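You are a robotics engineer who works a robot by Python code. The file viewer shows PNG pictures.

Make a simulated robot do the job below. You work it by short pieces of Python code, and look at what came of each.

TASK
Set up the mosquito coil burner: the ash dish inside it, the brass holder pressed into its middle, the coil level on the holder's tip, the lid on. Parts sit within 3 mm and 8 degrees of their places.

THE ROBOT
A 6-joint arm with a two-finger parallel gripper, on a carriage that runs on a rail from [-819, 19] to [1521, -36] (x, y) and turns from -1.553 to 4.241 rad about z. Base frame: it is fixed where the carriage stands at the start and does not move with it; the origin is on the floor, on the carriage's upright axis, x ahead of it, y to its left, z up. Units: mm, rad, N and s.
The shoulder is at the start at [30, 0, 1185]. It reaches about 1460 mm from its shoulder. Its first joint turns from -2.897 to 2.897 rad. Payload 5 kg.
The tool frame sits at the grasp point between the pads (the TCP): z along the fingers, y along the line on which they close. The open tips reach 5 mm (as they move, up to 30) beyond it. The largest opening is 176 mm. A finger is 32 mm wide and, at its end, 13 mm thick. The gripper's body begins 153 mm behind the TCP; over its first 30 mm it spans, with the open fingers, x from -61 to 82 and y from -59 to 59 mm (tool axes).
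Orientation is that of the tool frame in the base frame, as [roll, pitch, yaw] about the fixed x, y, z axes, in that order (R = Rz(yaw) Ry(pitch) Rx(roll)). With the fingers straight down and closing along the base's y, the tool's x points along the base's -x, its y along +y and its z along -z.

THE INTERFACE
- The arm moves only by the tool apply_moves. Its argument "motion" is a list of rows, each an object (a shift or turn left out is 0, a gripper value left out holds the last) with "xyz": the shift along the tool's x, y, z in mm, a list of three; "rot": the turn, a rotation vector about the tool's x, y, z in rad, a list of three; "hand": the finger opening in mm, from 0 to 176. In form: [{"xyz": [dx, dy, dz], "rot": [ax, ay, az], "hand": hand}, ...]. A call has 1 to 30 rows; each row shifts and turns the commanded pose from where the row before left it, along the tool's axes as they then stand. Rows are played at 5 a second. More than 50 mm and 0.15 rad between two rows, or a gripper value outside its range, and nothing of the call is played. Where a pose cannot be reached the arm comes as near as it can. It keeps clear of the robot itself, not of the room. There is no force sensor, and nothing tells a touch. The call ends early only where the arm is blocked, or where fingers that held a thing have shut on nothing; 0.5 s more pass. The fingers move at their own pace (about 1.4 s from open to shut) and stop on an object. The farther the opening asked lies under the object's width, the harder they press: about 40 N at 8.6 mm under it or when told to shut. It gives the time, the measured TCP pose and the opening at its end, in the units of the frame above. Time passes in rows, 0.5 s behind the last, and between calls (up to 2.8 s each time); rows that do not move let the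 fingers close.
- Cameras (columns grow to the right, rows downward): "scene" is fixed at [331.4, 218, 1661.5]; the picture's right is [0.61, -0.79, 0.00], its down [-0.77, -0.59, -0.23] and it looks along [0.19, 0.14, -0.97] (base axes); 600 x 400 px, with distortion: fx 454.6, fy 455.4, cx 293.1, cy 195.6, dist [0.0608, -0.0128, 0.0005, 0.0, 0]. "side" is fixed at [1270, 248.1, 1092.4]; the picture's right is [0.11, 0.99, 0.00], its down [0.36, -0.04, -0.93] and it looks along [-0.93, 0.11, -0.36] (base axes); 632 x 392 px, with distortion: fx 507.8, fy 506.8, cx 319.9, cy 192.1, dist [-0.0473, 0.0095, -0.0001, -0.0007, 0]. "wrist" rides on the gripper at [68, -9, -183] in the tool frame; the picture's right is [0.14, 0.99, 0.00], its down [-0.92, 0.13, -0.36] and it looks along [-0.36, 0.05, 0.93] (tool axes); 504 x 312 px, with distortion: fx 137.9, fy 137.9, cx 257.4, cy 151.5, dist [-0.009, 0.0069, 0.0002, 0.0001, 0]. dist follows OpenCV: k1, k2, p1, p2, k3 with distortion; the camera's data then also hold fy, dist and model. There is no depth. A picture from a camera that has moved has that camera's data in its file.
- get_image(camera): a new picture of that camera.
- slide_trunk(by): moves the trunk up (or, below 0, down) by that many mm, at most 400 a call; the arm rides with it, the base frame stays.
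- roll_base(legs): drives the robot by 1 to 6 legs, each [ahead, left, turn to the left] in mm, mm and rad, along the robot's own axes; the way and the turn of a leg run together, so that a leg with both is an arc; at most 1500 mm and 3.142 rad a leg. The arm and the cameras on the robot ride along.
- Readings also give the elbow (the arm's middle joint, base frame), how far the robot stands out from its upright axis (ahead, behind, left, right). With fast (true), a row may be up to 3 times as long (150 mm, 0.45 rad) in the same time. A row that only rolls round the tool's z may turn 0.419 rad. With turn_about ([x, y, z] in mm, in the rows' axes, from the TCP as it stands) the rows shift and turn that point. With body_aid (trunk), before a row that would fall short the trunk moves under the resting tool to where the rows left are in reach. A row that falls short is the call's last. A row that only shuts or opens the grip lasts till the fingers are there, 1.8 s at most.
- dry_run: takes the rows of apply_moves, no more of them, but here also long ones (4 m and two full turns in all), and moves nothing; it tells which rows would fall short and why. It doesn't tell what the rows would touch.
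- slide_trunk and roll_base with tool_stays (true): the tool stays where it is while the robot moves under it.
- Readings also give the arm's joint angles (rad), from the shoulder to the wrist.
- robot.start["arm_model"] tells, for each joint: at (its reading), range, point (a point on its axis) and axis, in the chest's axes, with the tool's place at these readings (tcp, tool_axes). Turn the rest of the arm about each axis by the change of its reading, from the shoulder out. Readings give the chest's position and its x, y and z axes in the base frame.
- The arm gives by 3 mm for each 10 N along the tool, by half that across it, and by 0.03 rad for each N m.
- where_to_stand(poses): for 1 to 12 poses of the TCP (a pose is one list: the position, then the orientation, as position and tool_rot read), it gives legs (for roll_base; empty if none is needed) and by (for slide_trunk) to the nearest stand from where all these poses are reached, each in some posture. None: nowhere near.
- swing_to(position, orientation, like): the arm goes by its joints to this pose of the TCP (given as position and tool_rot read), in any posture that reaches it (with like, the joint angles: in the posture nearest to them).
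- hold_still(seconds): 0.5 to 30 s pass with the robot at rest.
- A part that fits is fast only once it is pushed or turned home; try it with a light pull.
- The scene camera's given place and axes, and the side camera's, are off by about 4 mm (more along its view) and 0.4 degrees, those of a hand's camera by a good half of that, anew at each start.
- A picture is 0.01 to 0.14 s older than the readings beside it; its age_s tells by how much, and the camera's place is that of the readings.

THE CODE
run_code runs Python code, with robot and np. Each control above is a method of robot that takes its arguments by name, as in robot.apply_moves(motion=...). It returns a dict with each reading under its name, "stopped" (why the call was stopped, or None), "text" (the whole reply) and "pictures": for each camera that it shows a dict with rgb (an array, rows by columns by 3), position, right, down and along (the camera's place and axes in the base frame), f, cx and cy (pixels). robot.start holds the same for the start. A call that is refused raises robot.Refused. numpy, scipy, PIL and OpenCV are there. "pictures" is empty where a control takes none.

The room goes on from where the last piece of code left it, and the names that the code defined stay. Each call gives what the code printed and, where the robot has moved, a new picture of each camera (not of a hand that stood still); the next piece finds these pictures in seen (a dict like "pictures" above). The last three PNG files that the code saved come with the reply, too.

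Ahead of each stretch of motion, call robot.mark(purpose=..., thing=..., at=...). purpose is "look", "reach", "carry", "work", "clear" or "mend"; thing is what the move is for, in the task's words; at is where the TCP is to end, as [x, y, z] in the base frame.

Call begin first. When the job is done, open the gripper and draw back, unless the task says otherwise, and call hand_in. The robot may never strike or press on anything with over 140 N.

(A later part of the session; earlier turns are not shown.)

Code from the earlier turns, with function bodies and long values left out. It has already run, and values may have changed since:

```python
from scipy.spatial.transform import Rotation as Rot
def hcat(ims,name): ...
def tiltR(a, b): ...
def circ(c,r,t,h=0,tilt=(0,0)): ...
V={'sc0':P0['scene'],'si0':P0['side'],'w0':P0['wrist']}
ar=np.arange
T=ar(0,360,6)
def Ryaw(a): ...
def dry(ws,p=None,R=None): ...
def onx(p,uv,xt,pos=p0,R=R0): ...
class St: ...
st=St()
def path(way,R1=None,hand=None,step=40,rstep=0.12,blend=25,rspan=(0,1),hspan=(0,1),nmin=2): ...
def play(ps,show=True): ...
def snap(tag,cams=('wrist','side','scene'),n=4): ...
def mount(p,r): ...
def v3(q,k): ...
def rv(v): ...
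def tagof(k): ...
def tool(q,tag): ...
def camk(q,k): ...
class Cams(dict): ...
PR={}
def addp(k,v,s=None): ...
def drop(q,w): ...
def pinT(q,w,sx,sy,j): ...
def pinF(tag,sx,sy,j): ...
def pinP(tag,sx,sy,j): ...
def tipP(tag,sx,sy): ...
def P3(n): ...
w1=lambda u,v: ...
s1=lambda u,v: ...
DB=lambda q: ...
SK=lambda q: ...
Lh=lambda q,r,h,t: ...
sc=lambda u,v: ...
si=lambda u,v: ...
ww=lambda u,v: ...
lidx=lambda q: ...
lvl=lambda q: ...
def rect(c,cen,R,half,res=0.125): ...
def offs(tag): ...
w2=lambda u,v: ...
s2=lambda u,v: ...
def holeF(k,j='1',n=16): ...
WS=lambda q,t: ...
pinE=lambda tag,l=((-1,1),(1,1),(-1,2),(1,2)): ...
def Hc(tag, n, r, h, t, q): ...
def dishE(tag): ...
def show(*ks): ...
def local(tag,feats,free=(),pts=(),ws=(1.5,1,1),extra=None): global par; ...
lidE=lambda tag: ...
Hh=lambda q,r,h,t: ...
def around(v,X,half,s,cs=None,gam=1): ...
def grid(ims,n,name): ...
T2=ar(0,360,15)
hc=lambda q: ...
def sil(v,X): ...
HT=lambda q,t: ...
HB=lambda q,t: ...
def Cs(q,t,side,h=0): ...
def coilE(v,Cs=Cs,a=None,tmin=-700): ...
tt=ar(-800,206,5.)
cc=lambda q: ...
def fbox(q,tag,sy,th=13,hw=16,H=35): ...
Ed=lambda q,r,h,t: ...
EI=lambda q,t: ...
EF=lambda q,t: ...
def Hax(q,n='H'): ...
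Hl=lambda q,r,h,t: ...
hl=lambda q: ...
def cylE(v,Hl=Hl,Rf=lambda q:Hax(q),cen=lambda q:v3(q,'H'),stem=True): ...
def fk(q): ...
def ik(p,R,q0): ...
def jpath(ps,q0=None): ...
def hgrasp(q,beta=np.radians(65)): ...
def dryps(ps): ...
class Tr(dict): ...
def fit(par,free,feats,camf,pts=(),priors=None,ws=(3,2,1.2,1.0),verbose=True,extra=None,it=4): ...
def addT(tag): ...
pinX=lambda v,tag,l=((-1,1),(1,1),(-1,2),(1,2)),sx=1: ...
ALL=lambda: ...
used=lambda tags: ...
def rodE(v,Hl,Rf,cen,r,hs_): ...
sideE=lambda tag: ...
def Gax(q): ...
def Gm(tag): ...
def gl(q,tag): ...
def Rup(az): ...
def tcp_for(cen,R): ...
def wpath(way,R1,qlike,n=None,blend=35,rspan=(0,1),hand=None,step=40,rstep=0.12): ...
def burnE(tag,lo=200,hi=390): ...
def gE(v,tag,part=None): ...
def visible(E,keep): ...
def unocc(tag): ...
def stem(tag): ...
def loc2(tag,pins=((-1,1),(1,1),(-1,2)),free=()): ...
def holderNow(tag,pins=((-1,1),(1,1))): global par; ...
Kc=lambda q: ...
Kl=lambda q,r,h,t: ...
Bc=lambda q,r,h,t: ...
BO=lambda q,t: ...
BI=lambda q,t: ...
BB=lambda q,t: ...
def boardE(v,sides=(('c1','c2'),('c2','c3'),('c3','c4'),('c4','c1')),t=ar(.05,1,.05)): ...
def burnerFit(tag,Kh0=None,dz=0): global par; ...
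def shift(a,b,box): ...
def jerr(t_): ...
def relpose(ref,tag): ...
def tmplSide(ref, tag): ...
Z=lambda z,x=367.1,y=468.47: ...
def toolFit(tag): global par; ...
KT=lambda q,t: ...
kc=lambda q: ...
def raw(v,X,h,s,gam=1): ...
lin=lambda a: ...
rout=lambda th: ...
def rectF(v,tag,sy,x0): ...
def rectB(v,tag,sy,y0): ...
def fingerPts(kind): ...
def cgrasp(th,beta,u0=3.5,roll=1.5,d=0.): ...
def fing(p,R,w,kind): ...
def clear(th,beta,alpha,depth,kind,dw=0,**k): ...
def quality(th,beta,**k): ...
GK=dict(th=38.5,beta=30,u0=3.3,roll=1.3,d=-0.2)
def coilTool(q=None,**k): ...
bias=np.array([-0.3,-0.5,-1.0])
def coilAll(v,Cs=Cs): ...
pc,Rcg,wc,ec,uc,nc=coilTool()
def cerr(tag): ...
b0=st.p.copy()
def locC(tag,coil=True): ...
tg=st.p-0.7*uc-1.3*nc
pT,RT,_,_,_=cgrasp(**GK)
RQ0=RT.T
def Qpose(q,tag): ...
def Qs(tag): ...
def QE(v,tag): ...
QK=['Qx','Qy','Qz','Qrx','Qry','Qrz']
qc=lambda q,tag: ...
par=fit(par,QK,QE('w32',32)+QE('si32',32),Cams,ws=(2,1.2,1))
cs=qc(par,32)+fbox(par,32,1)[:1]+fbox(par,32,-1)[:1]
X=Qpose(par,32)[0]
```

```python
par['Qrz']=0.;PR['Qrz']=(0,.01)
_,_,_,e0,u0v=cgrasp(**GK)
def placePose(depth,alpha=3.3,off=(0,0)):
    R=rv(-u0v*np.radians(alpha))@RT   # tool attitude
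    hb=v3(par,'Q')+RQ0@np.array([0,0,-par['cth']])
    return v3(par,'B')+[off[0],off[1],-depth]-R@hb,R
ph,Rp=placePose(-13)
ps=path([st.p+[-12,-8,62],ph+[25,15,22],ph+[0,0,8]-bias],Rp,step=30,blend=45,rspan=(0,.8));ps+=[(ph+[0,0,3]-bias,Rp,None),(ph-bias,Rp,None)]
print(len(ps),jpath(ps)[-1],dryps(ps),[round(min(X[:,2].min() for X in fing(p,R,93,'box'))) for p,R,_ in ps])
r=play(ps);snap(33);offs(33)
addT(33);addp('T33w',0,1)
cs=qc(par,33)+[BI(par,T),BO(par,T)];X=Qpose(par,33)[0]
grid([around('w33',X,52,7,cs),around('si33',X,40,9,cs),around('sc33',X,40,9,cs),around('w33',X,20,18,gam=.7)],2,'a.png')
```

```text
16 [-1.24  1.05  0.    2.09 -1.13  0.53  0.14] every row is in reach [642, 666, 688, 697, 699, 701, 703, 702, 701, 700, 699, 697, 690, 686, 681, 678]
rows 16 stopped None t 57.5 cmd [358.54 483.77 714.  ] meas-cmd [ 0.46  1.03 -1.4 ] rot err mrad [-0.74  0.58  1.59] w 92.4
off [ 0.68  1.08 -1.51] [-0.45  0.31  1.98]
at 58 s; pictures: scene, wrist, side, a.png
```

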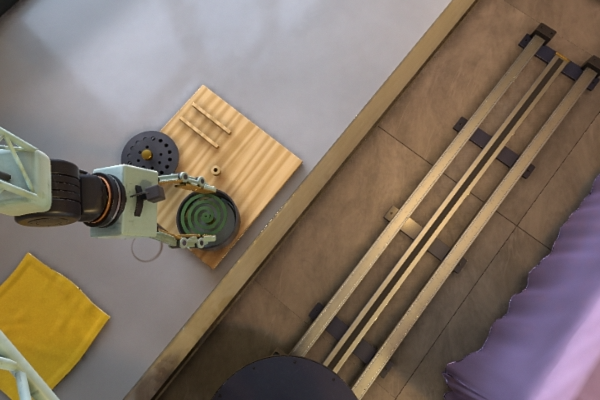

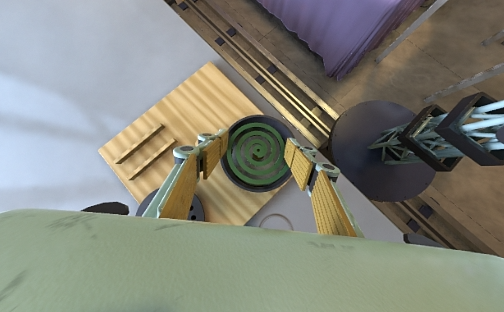

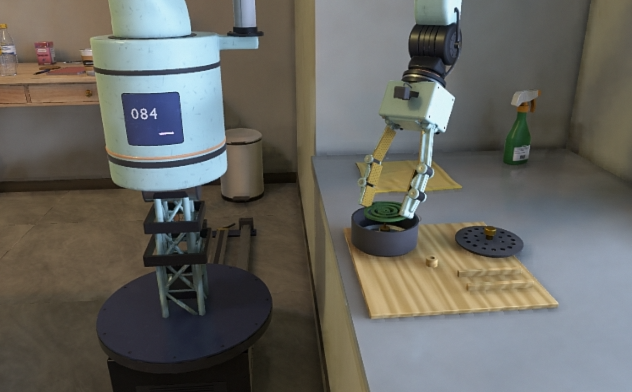

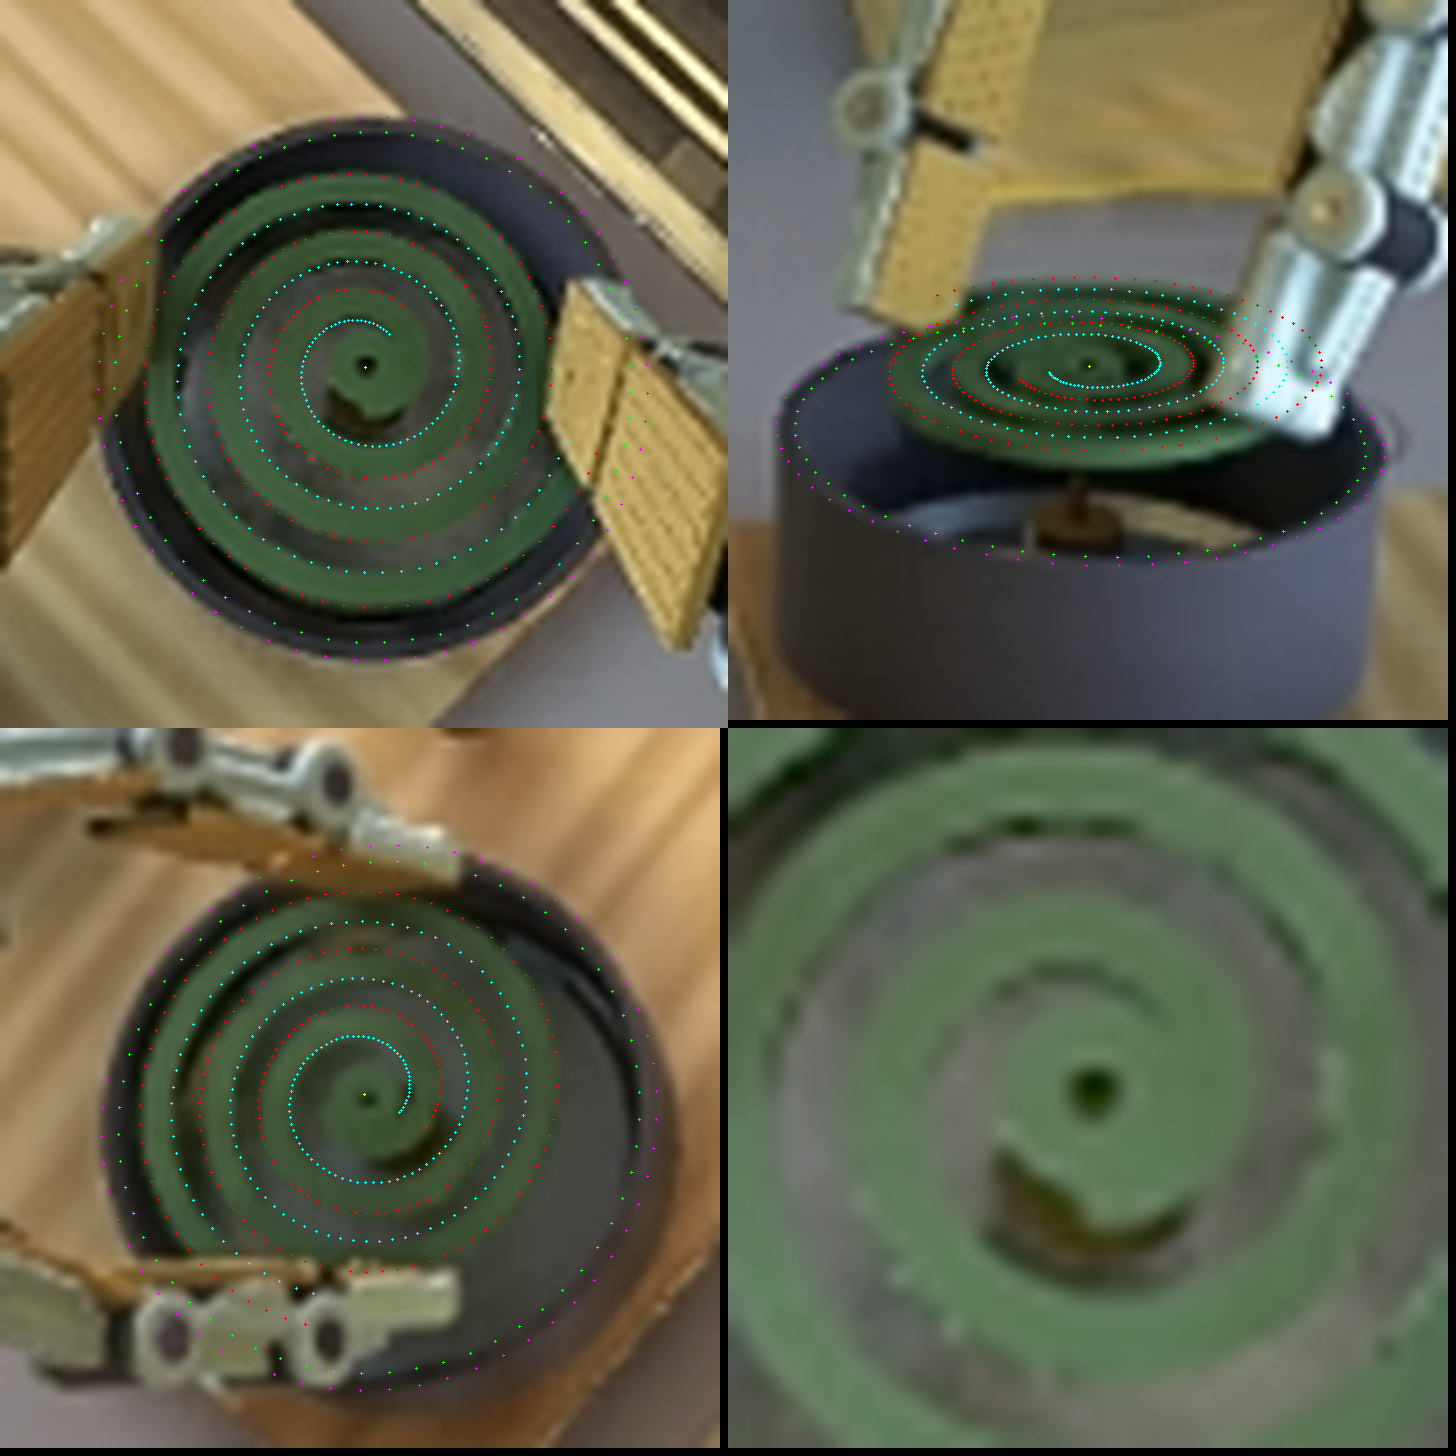

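```python
# holder's own place and lean in the burner
par.update(Kx=0,Ky=0,Ka=0,Kb=0,Kh=-28.4,pr=1.7)
Kcen=lambda q:v3(q,'B')+[q['Kx'],q['Ky'],q['Kh']];KR=lambda q:tiltR(q['Ka'],q['Kb'])
Kl=lambda q,r,h,t:circ(Kcen(q),r,t,h,(q['Ka'],q['Kb']))
E=cylE('w28',Kl,KR,Kcen)+sum([cylE(v,Kl,KR,Kcen)[:1]+cylE(v,Kl,KR,Kcen)[2:]+rodE(v,Kl,KR,Kcen,'pr',[13,14,15]) for v in('w29','w30','w31','w32')],[])+cylE('sc29',Kl,KR,Kcen)[:1]
par=fit(par,['Kx','Ky','Kh','Ka','Kb','pr'],E,Cams,ws=(1.2,1,1))
pintip=lambda q:Kl(q,0,18,0)[0]
print('tip - rim centre',pintip(par)-v3(par,'B'))
def locP(tag,sc=True):
    global par
    w=f'w{tag}';ks=addT(tag);addp(f'T{tag}w',0,.5)
    E=pinX(f'sc{tag}',tag)+boardE(w,(('c1','c2'),),ar(.05,.98,.05))+boardE(w,(('c2','c3'),),ar(.03,.5,.05))+boardE(w,(('c4','c1'),),ar(.6,.98,.05))
    E+=visible([(w,BO,ar(0,360,5))],unocc(tag))+QE(w,tag)+QE(f'sc{tag}',tag)+[(v,f,t[t>-160]) for v,f,t in QE(f'si{tag}',tag)]
    par=fit(par,ks+[f'T{tag}w']+QK,E,Cams,(),PR,ws=(1.5,1.1,1))
    c,R=Qpose(par,tag);hb=c-R[:,2]*par['cth'];d=hb-v3(par,'B');dp=hb-pintip(par)
    print('hole bottom - rim centre',d,'e,u',np.array([d@e0,d@u0v]),'| - tip',dp,'tilt e,u deg',np.degrees([R[:,2]@e0,R[:,2]@u0v]))
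    T_,Rt=tool(par,tag);print('meas-cmd',T_-V[w]['cmd'],1000*Rot.from_matrix(Rt@V[w]['cR'].T).as_rotvec())
    for k in('box','vis'):
        o=[]
        for X in fing(T_,Rt,V[w]['w'],k):
            Y=X-v3(par,'B');dr=63.7-np.hypot(Y[:,0],Y[:,1]);dz=Y[:,2];o.append(np.where((dr>0)&(dz>0),np.hypot(dr,dz),np.maximum(dr,dz)).min())
        print(k,'clear A,B',np.round(o,1))
    cs=qc(par,tag)+[BI(par,T),BO(par,T),pintip(par)[None]];X=c
    grid([around(w,X,52,7,cs,gam=.7),around(f'si{tag}',X,40,9,gam=.7),around(f'sc{tag}',X,40,9,gam=.7),around(w,X,14,26,[pintip(par)[None],c[None],Kl(par,11,6,T2)],gam=.6)],2,'a.png')
    return d
locP(33)
grid([around(v,Kl(par,0,8,0),14,18,[Kl(par,11,6,T2),Kl(par,11,-6,T2),np.concatenate([Kl(par,0,h,0) for h in(6,10,14,18)])],gam=.7) for v in('w29','w30','w31','w32','si32','sc32')],3,'b.png')
```

```text
Kx=0.17±0.12, Ky=0.24±0.10, Kh=-27.86±0.10, Ka=0.0094±0.0076, Kb=0.0264±0.0081, pr=1.72±0.12
rms [1.3, 1.9, 0.7, 1.9, 0.7, 0.4, 1.0, 0.6, 0.3, 0.6, 1.0, 0.8, 0.5, 0.2, 0.6, 0.6, 0.7, 0.6, 0.3, 1.0, 1.3, 0.3, 0.5, 1.2, 0.9]
tip - rim centre [ 0.34  0.71 -9.87]
T33px=-0.67±0.08, T33py=-0.30±0.08, T33pz=-0.16±0.16, T33rx=-0.0014±0.0006, T33ry=-0.0019±0.0006, T33rz=-0.0032±0.0007, T33w=0.06±0.29, Qx=-10.33±0.10, Qy=3.46±0.06, Qz=23.76±0.18, Qrx=0.0008±0.0067, Qry=0.0042±0.0050, Qrz=-0.0030±0.0090
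rms [1.1, 0.7, 0.5, 0.6, 0.7, 2.5, 0.6, 0.4, 0.9, 1.2, 0.8, 0.7, 1.3, 1.0]
hole bottom - rim centre [ 0.65  1.01 12.58] e,u [1.13 0.38] | - tip [ 0.32  0.3  22.45] tilt e,u deg [-3.15 -0.04]
meas-cmd [ 0.01  0.78 -1.67] [-1.83 -1.62 -1.23]
box clear A,B [16.7 11.8]
vis clear A,B [16.7 13.5]
at 58 s; pictures: a.png, b.png
```

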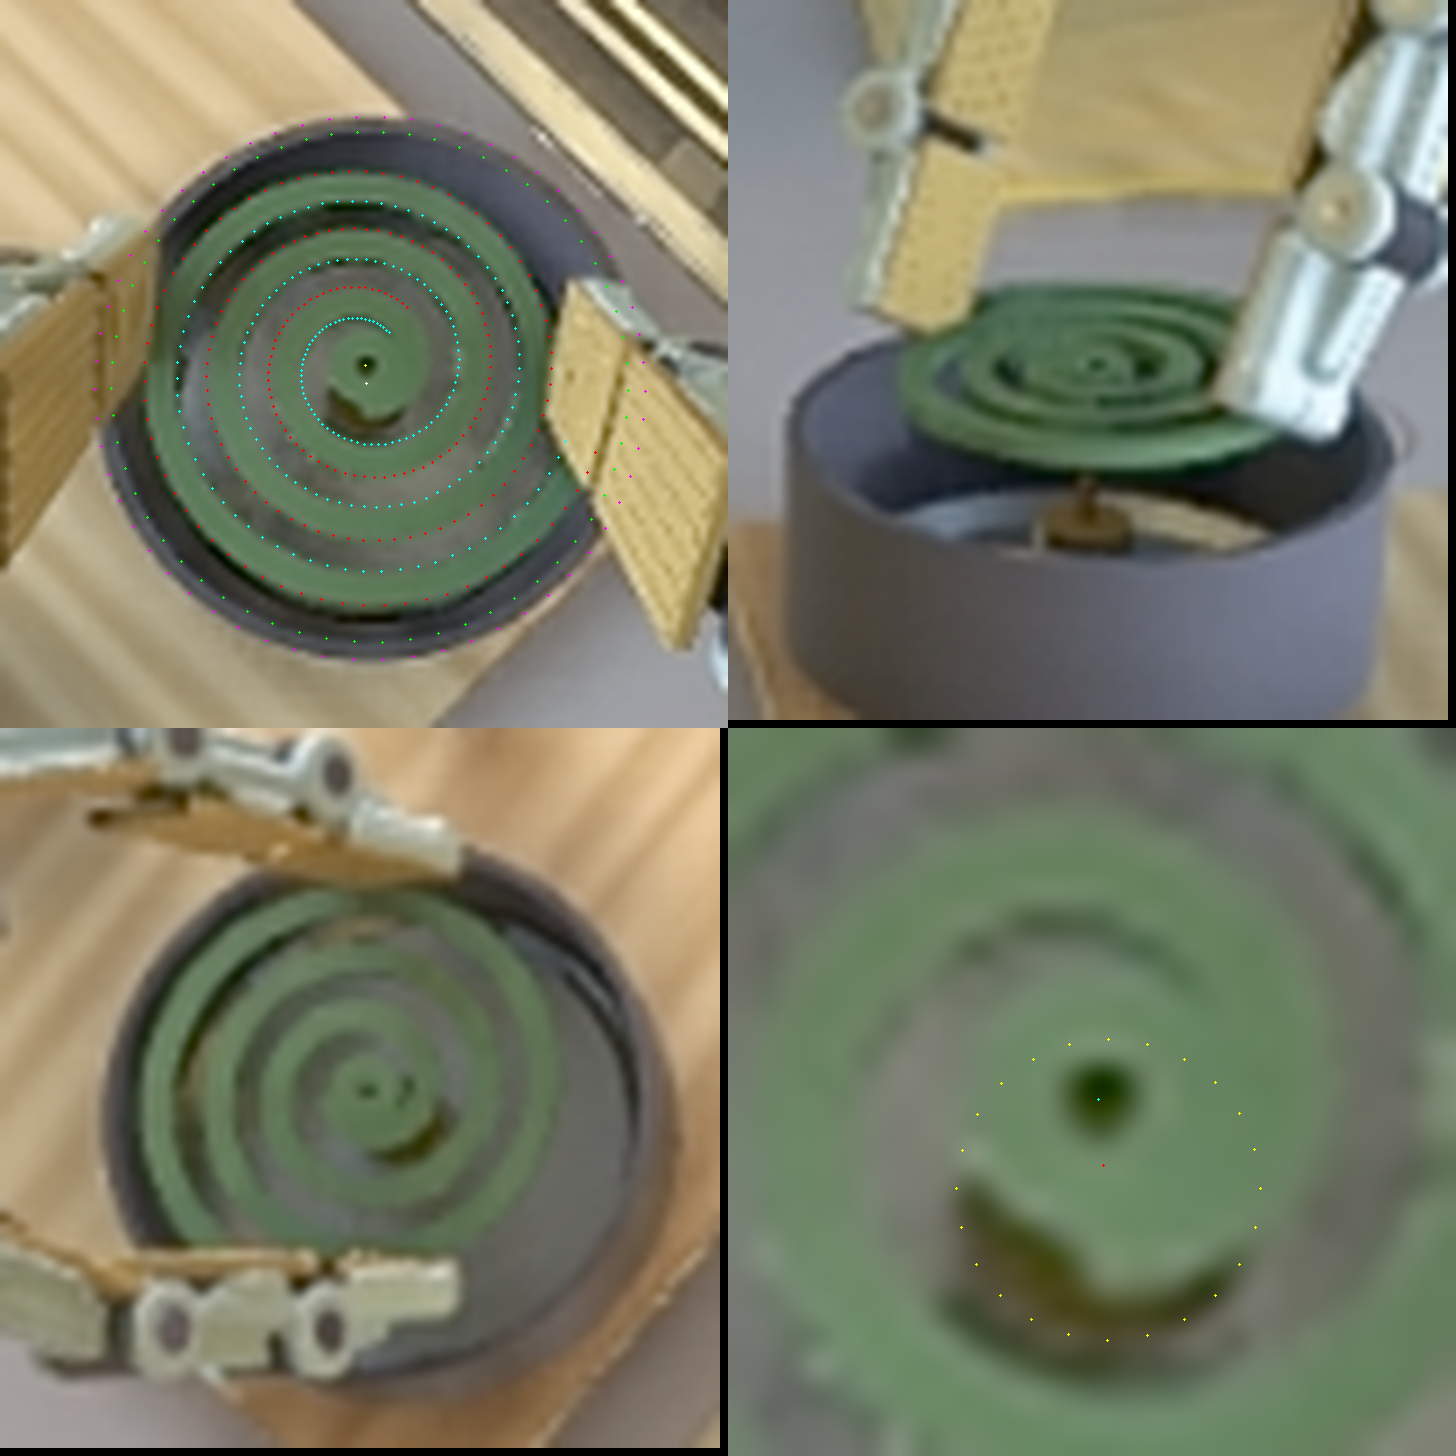

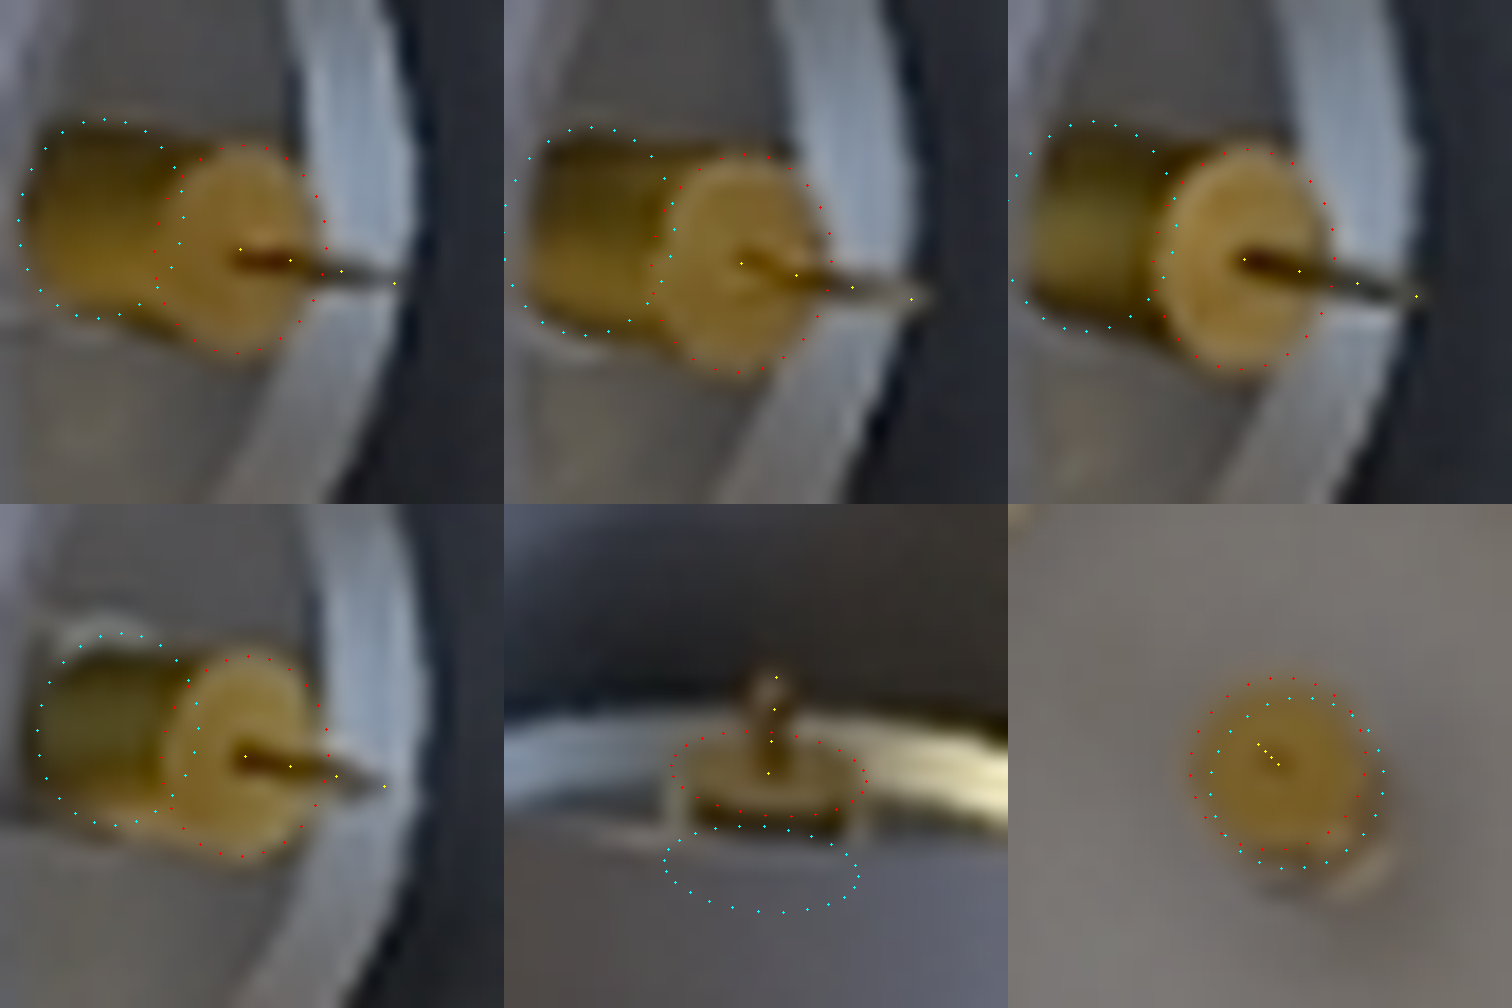

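```python
par.update(Kx=.1,Ky=.15,Ka=.004,Kb=.01,Kh=-28.1)
b0=st.p+[-0.4,-0.5,0]
r=play([(b0-[0,0,d],Rp,None) for d in(3,8,12.5,15,16.3)]);snap(34);offs(34);locP(34)
```

```text
rows 5 stopped None t 58.8 cmd [358.14 483.27 697.7 ] meas-cmd [-0.14 -1.27 -2.1 ] rot err mrad [-0.74  0.58  3.59] w 92.4
off [ 0.98 -1.33 -1.05] [-0.68 -0.12  2.61]
T34px=-0.84±0.08, T34py=0.49±0.07, T34pz=-0.29±0.16, T34rx=-0.0015±0.0006, T34ry=-0.0020±0.0006, T34rz=-0.0035±0.0006, T34w=-0.28±0.30, Qx=-10.27±0.10, Qy=3.41±0.06, Qz=23.64±0.17, Qrx=0.0046±0.0071, Qry=0.0111±0.0052, Qrz=-0.0019±0.0089
rms [1.0, 0.5, 0.9, 0.9, 0.7, 2.3, 0.7, 0.6, 0.6, 1.0, 0.6, 0.7, 0.5, 0.6]
hole bottom - rim centre [ 0.39 -1.08 -3.24] e,u [-0.37 -1.09] | - tip [ 0.22 -1.41  6.86] tilt e,u deg [-2.98 -0.42]
meas-cmd [ 0.14 -0.85 -1.34] [-2.22 -2.12 -0.9 ]
box clear A,B [1.6 5.1]
vis clear A,B [3.5 5.4]
at 59 s; pictures: scene, wrist, side, a.png
```

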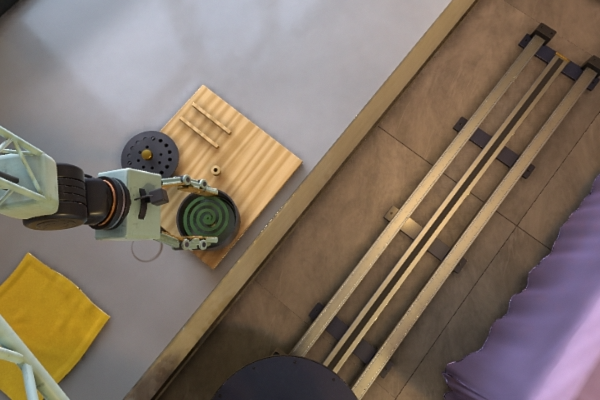

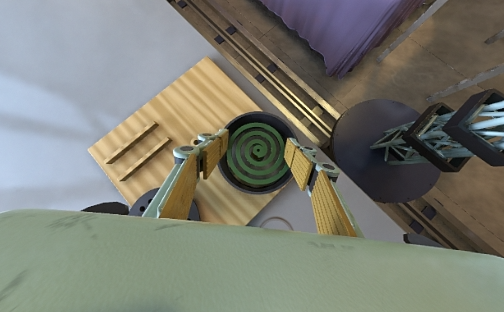

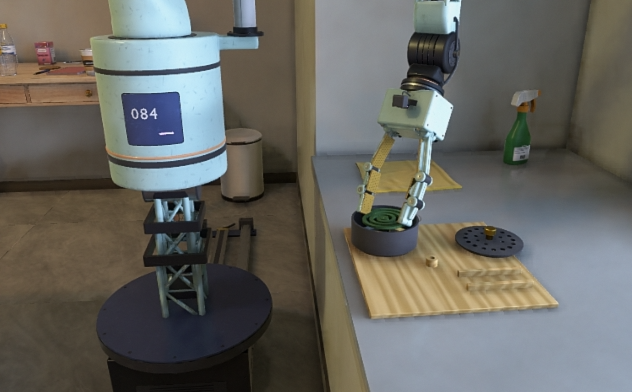

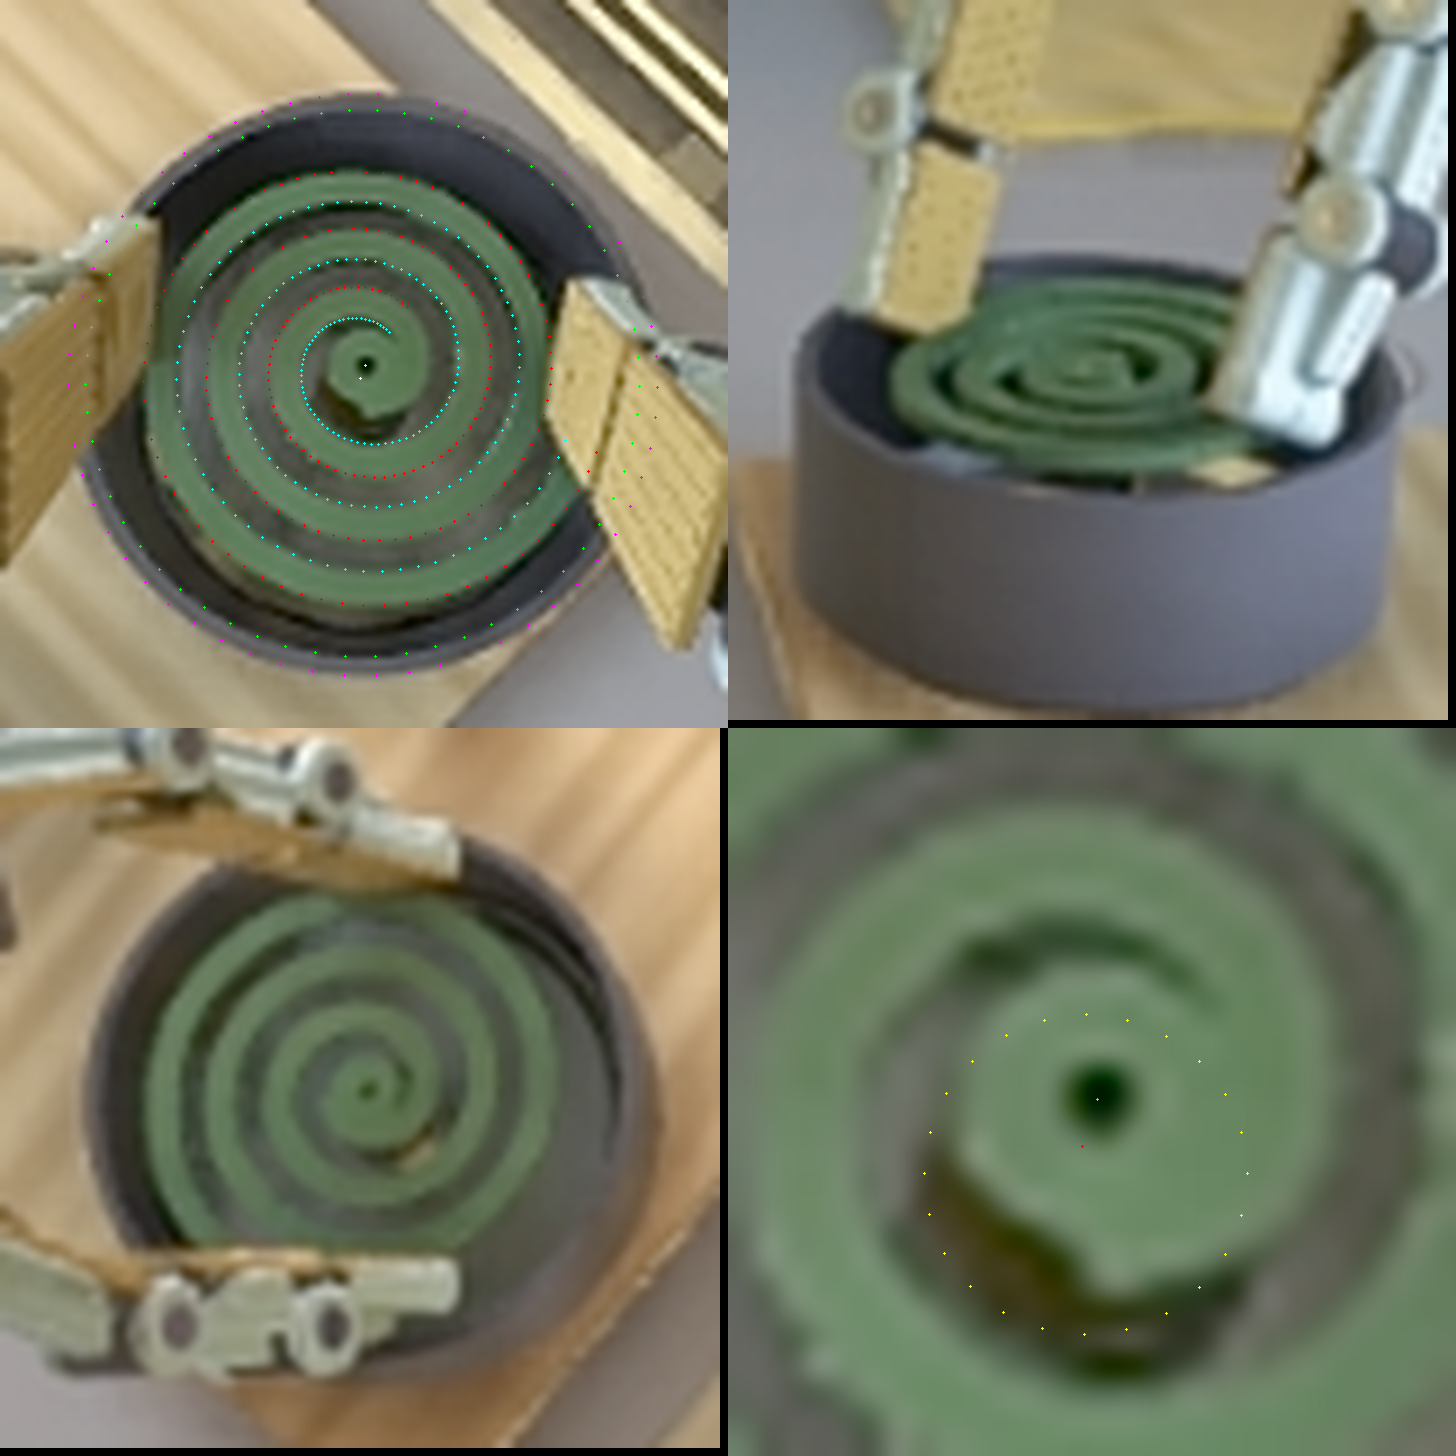

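```python
b0=st.p+[-0.25,1.05,0]
r=play([(b0-[0,0,d],Rp,None) for d in(1.8,3.7,5.2)]);snap(35);offs(35);locP(35)
```

```text
rows 3 stopped None t 59.6 cmd [357.89 484.32 692.5 ] meas-cmd [-0.99 -1.42  0.8 ] rot err mrad [-0.03 -2.11  1.09] w 92.4
off [-0.33 -0.82  0.54] [ 1.06 -1.1   2.48]
T35px=-0.02±0.08, T35py=-0.04±0.07, T35pz=-0.44±0.15, T35rx=-0.0022±0.0006, T35ry=-0.0017±0.0006, T35rz=-0.0034±0.0006, T35w=-0.53±0.30, Qx=-10.22±0.10, Qy=3.43±0.06, Qz=23.53±0.17, Qrx=0.0048±0.0064, Qry=0.0055±0.0044, Qrz=-0.0006±0.0088
rms [0.6, 0.9, 0.4, 1.0, 0.6, 2.6, 0.6, 0.4, 0.6, 1.0, 0.5, 0.7, 0.4, 0.3]
hole bottom - rim centre [-0.33 -0.03 -6.88] e,u [-0.28  0.19] | - tip [-0.5  -0.36  3.22] tilt e,u deg [-3.31 -0.26]
meas-cmd [-0.35 -0.86  0.11] [-1.1  -2.75 -0.97]
box clear A,B [1.2 3.1]
vis clear A,B [1.6 3.1]
at 60 s; pictures: scene, wrist, side, a.png
```

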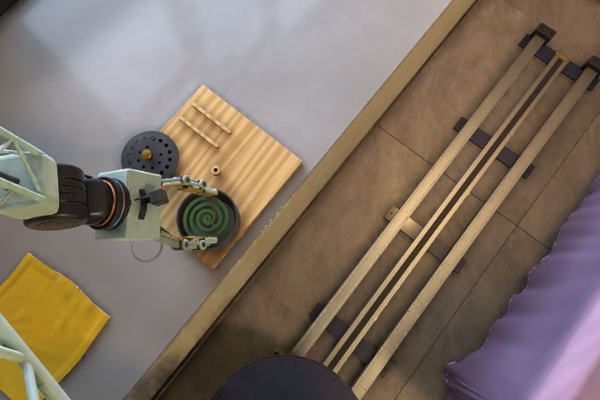

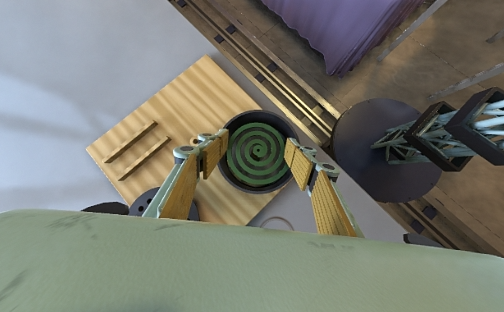

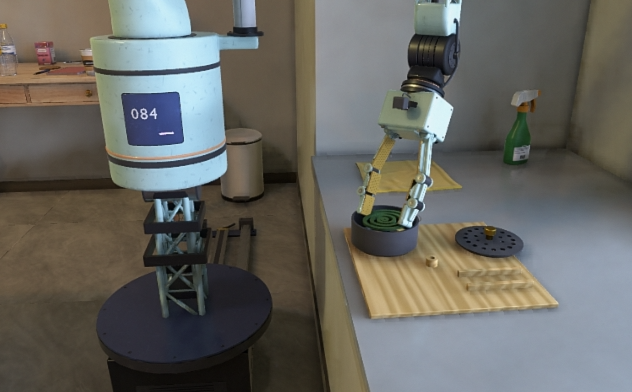

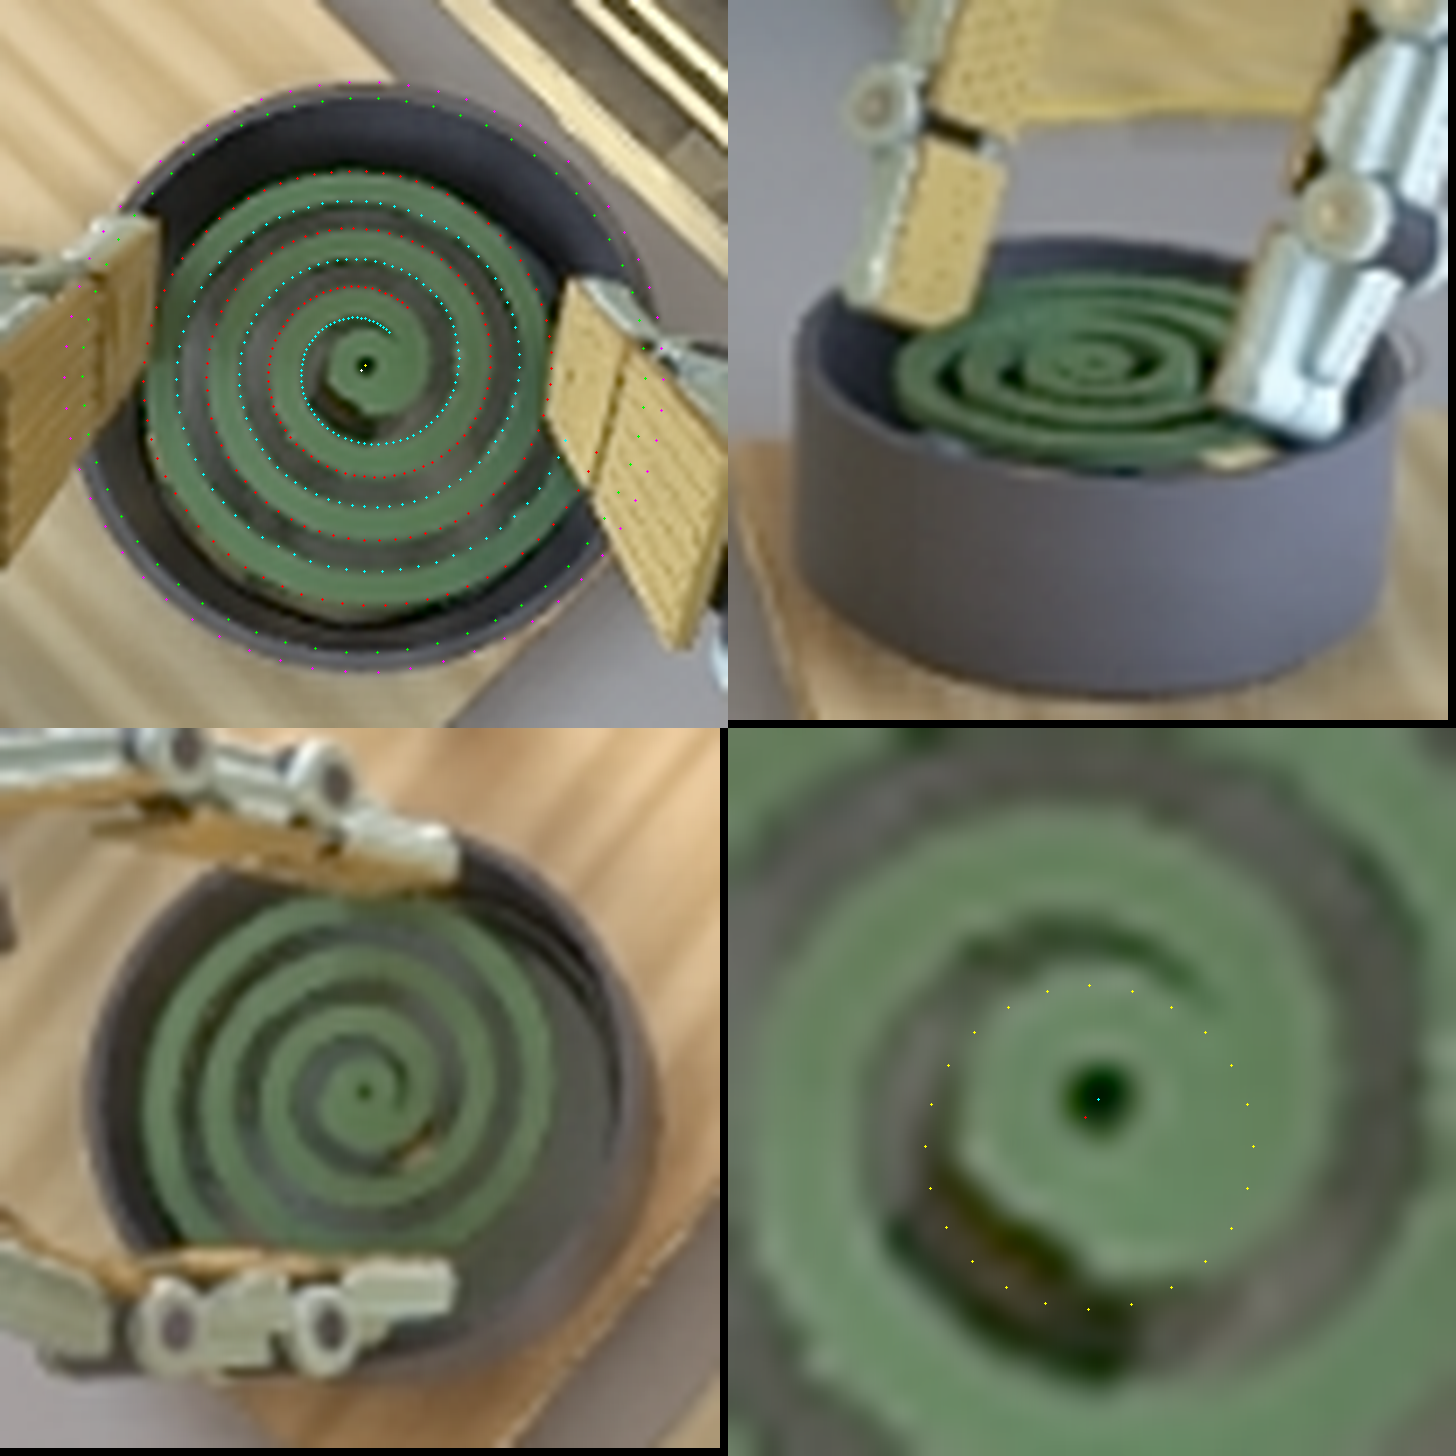

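```python
b0=st.p+[0.45,0.25,0]
r=play([(b0-[0,0,d],Rp,None) for d in(1.4,2.9,4.4,5.8)]);snap(36);offs(36);locP(36)
print('coil in hand',shift('w35','w36',(240,125,275,135)),shift('w35','w36',(254,146,264,156)),'burner',shift('si33','si36',(362,249,412,259)),shift('si33','si36',(412,228,424,250)))
hcat([raw(f'w{t_}',Qpose(par,t_)[0],5,40,.6) for t_ in(33,34,35,36)],'b.png')
```

```text
rows 4 stopped None t 60.7 cmd [358.34 484.57 686.7 ] meas-cmd [-0.54 -0.87 -1.1 ] rot err mrad [-1.55 -0.   -1.41] w 92.4
off [ 0.2  -0.88 -0.64] [-1.28 -0.71 -0.22]
T36px=-0.38±0.08, T36py=-0.05±0.07, T36pz=0.53±0.15, T36rx=-0.0010±0.0006, T36ry=-0.0021±0.0006, T36rz=-0.0024±0.0006, T36w=-0.44±0.31, Qx=-10.16±0.10, Qy=3.42±0.06, Qz=23.40±0.17, Qrx=0.0022±0.0065, Qry=0.0089±0.0045, Qrz=0.0010±0.0088
rms [1.3, 1.0, 0.8, 1.2, 0.6, 2.3, 0.4, 0.5, 0.6, 0.9, 0.6, 1.0, 0.4, 0.9]
hole bottom - rim centre [  0.26   0.11 -12.75] e,u [ 0.28 -0.08] | - tip [ 0.09 -0.22 -2.65] tilt e,u deg [-3.03 -0.21]
meas-cmd [-0.17 -0.93 -0.11] [-2.25 -2.85 -2.66]
box clear A,B [0.3 1.3]
vis clear A,B [0.8 1.3]
coil in hand [ 0.1  -0.06] [-0.02 -0.01] burner [-0. -0.] [-0.02  0.03]
at 61 s; pictures: scene, wrist, side, a.png, b.png
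```

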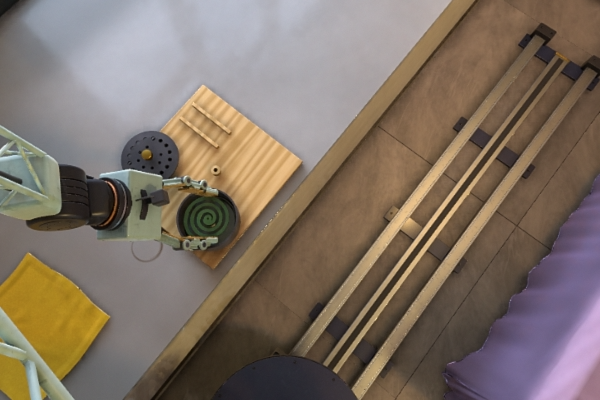

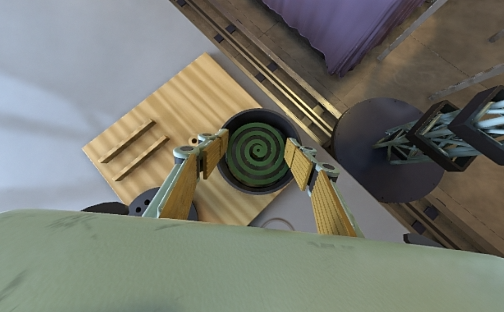

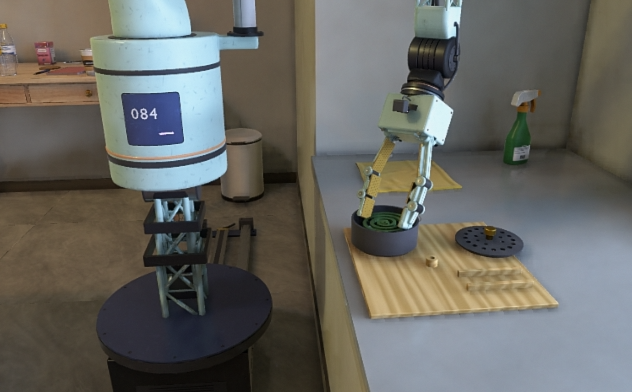

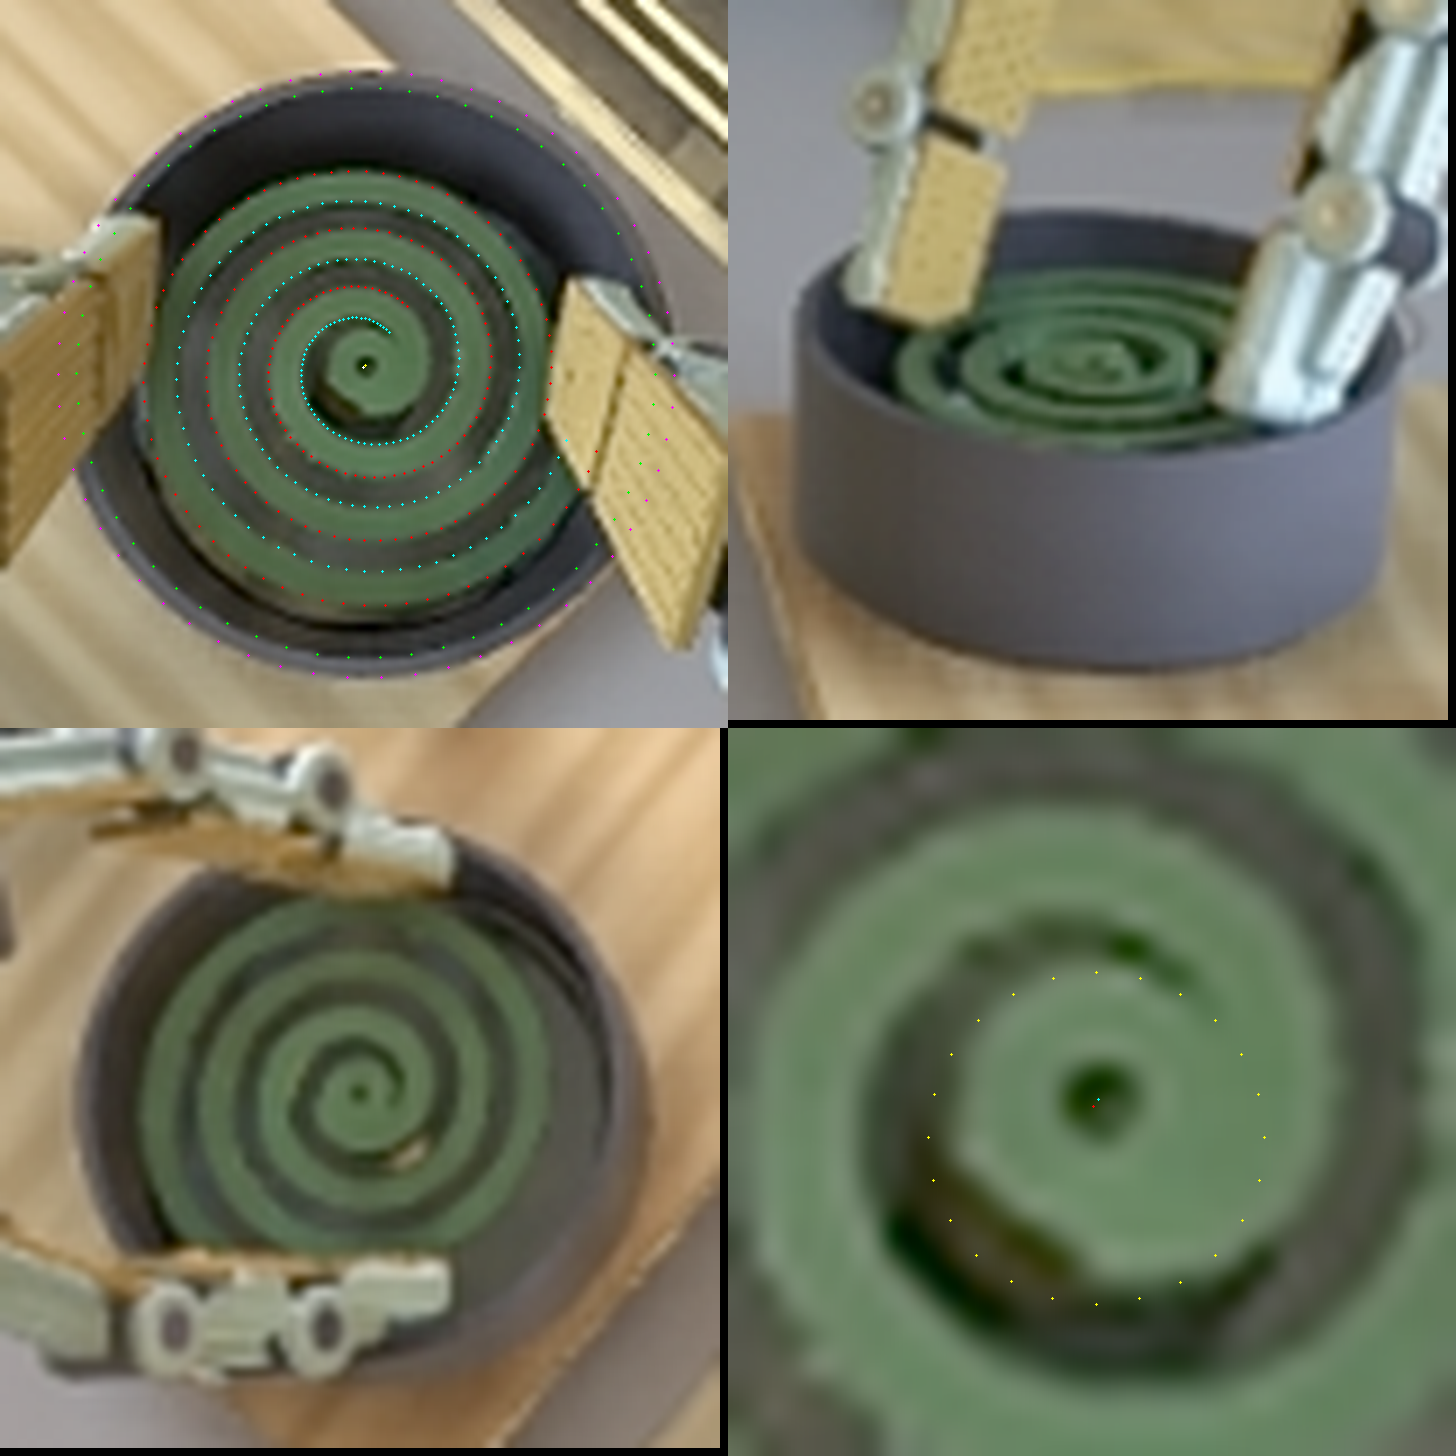

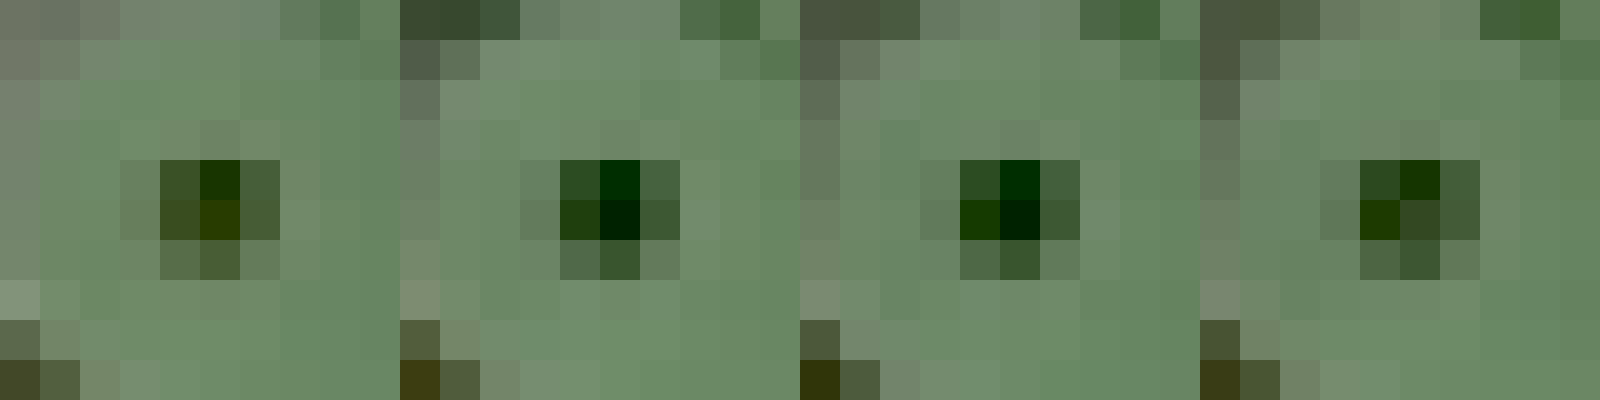

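```python
tg=st.p+[0,0,-1.1]-0.2*e0
r=play([(tg,Rp,None),(tg,Rp,None),(tg,Rp,94.6)]);snap(37);offs(37)
addT(37);addp('T37w',0,.5)
X=v3(par,'B')+[0,0,-14]
grid([around('w37',X,52,7,gam=.7),around('si37',X,40,9,gam=.7),around('sc37',X,40,9,gam=.7),around('w37',X,14,26,gam=.6)],2,'a.png')
```

```text
rows 3 stopped None t 61.9 cmd [358.19 484.44 685.6 ] meas-cmd [0.01 0.06 0.4 ] rot err mrad [1.39 1.05 1.09] w 94.8
off [-0.45  0.3   0.87] [0.64 1.18 1.21]
at 62 s; pictures: scene, wrist, side, a.png
```

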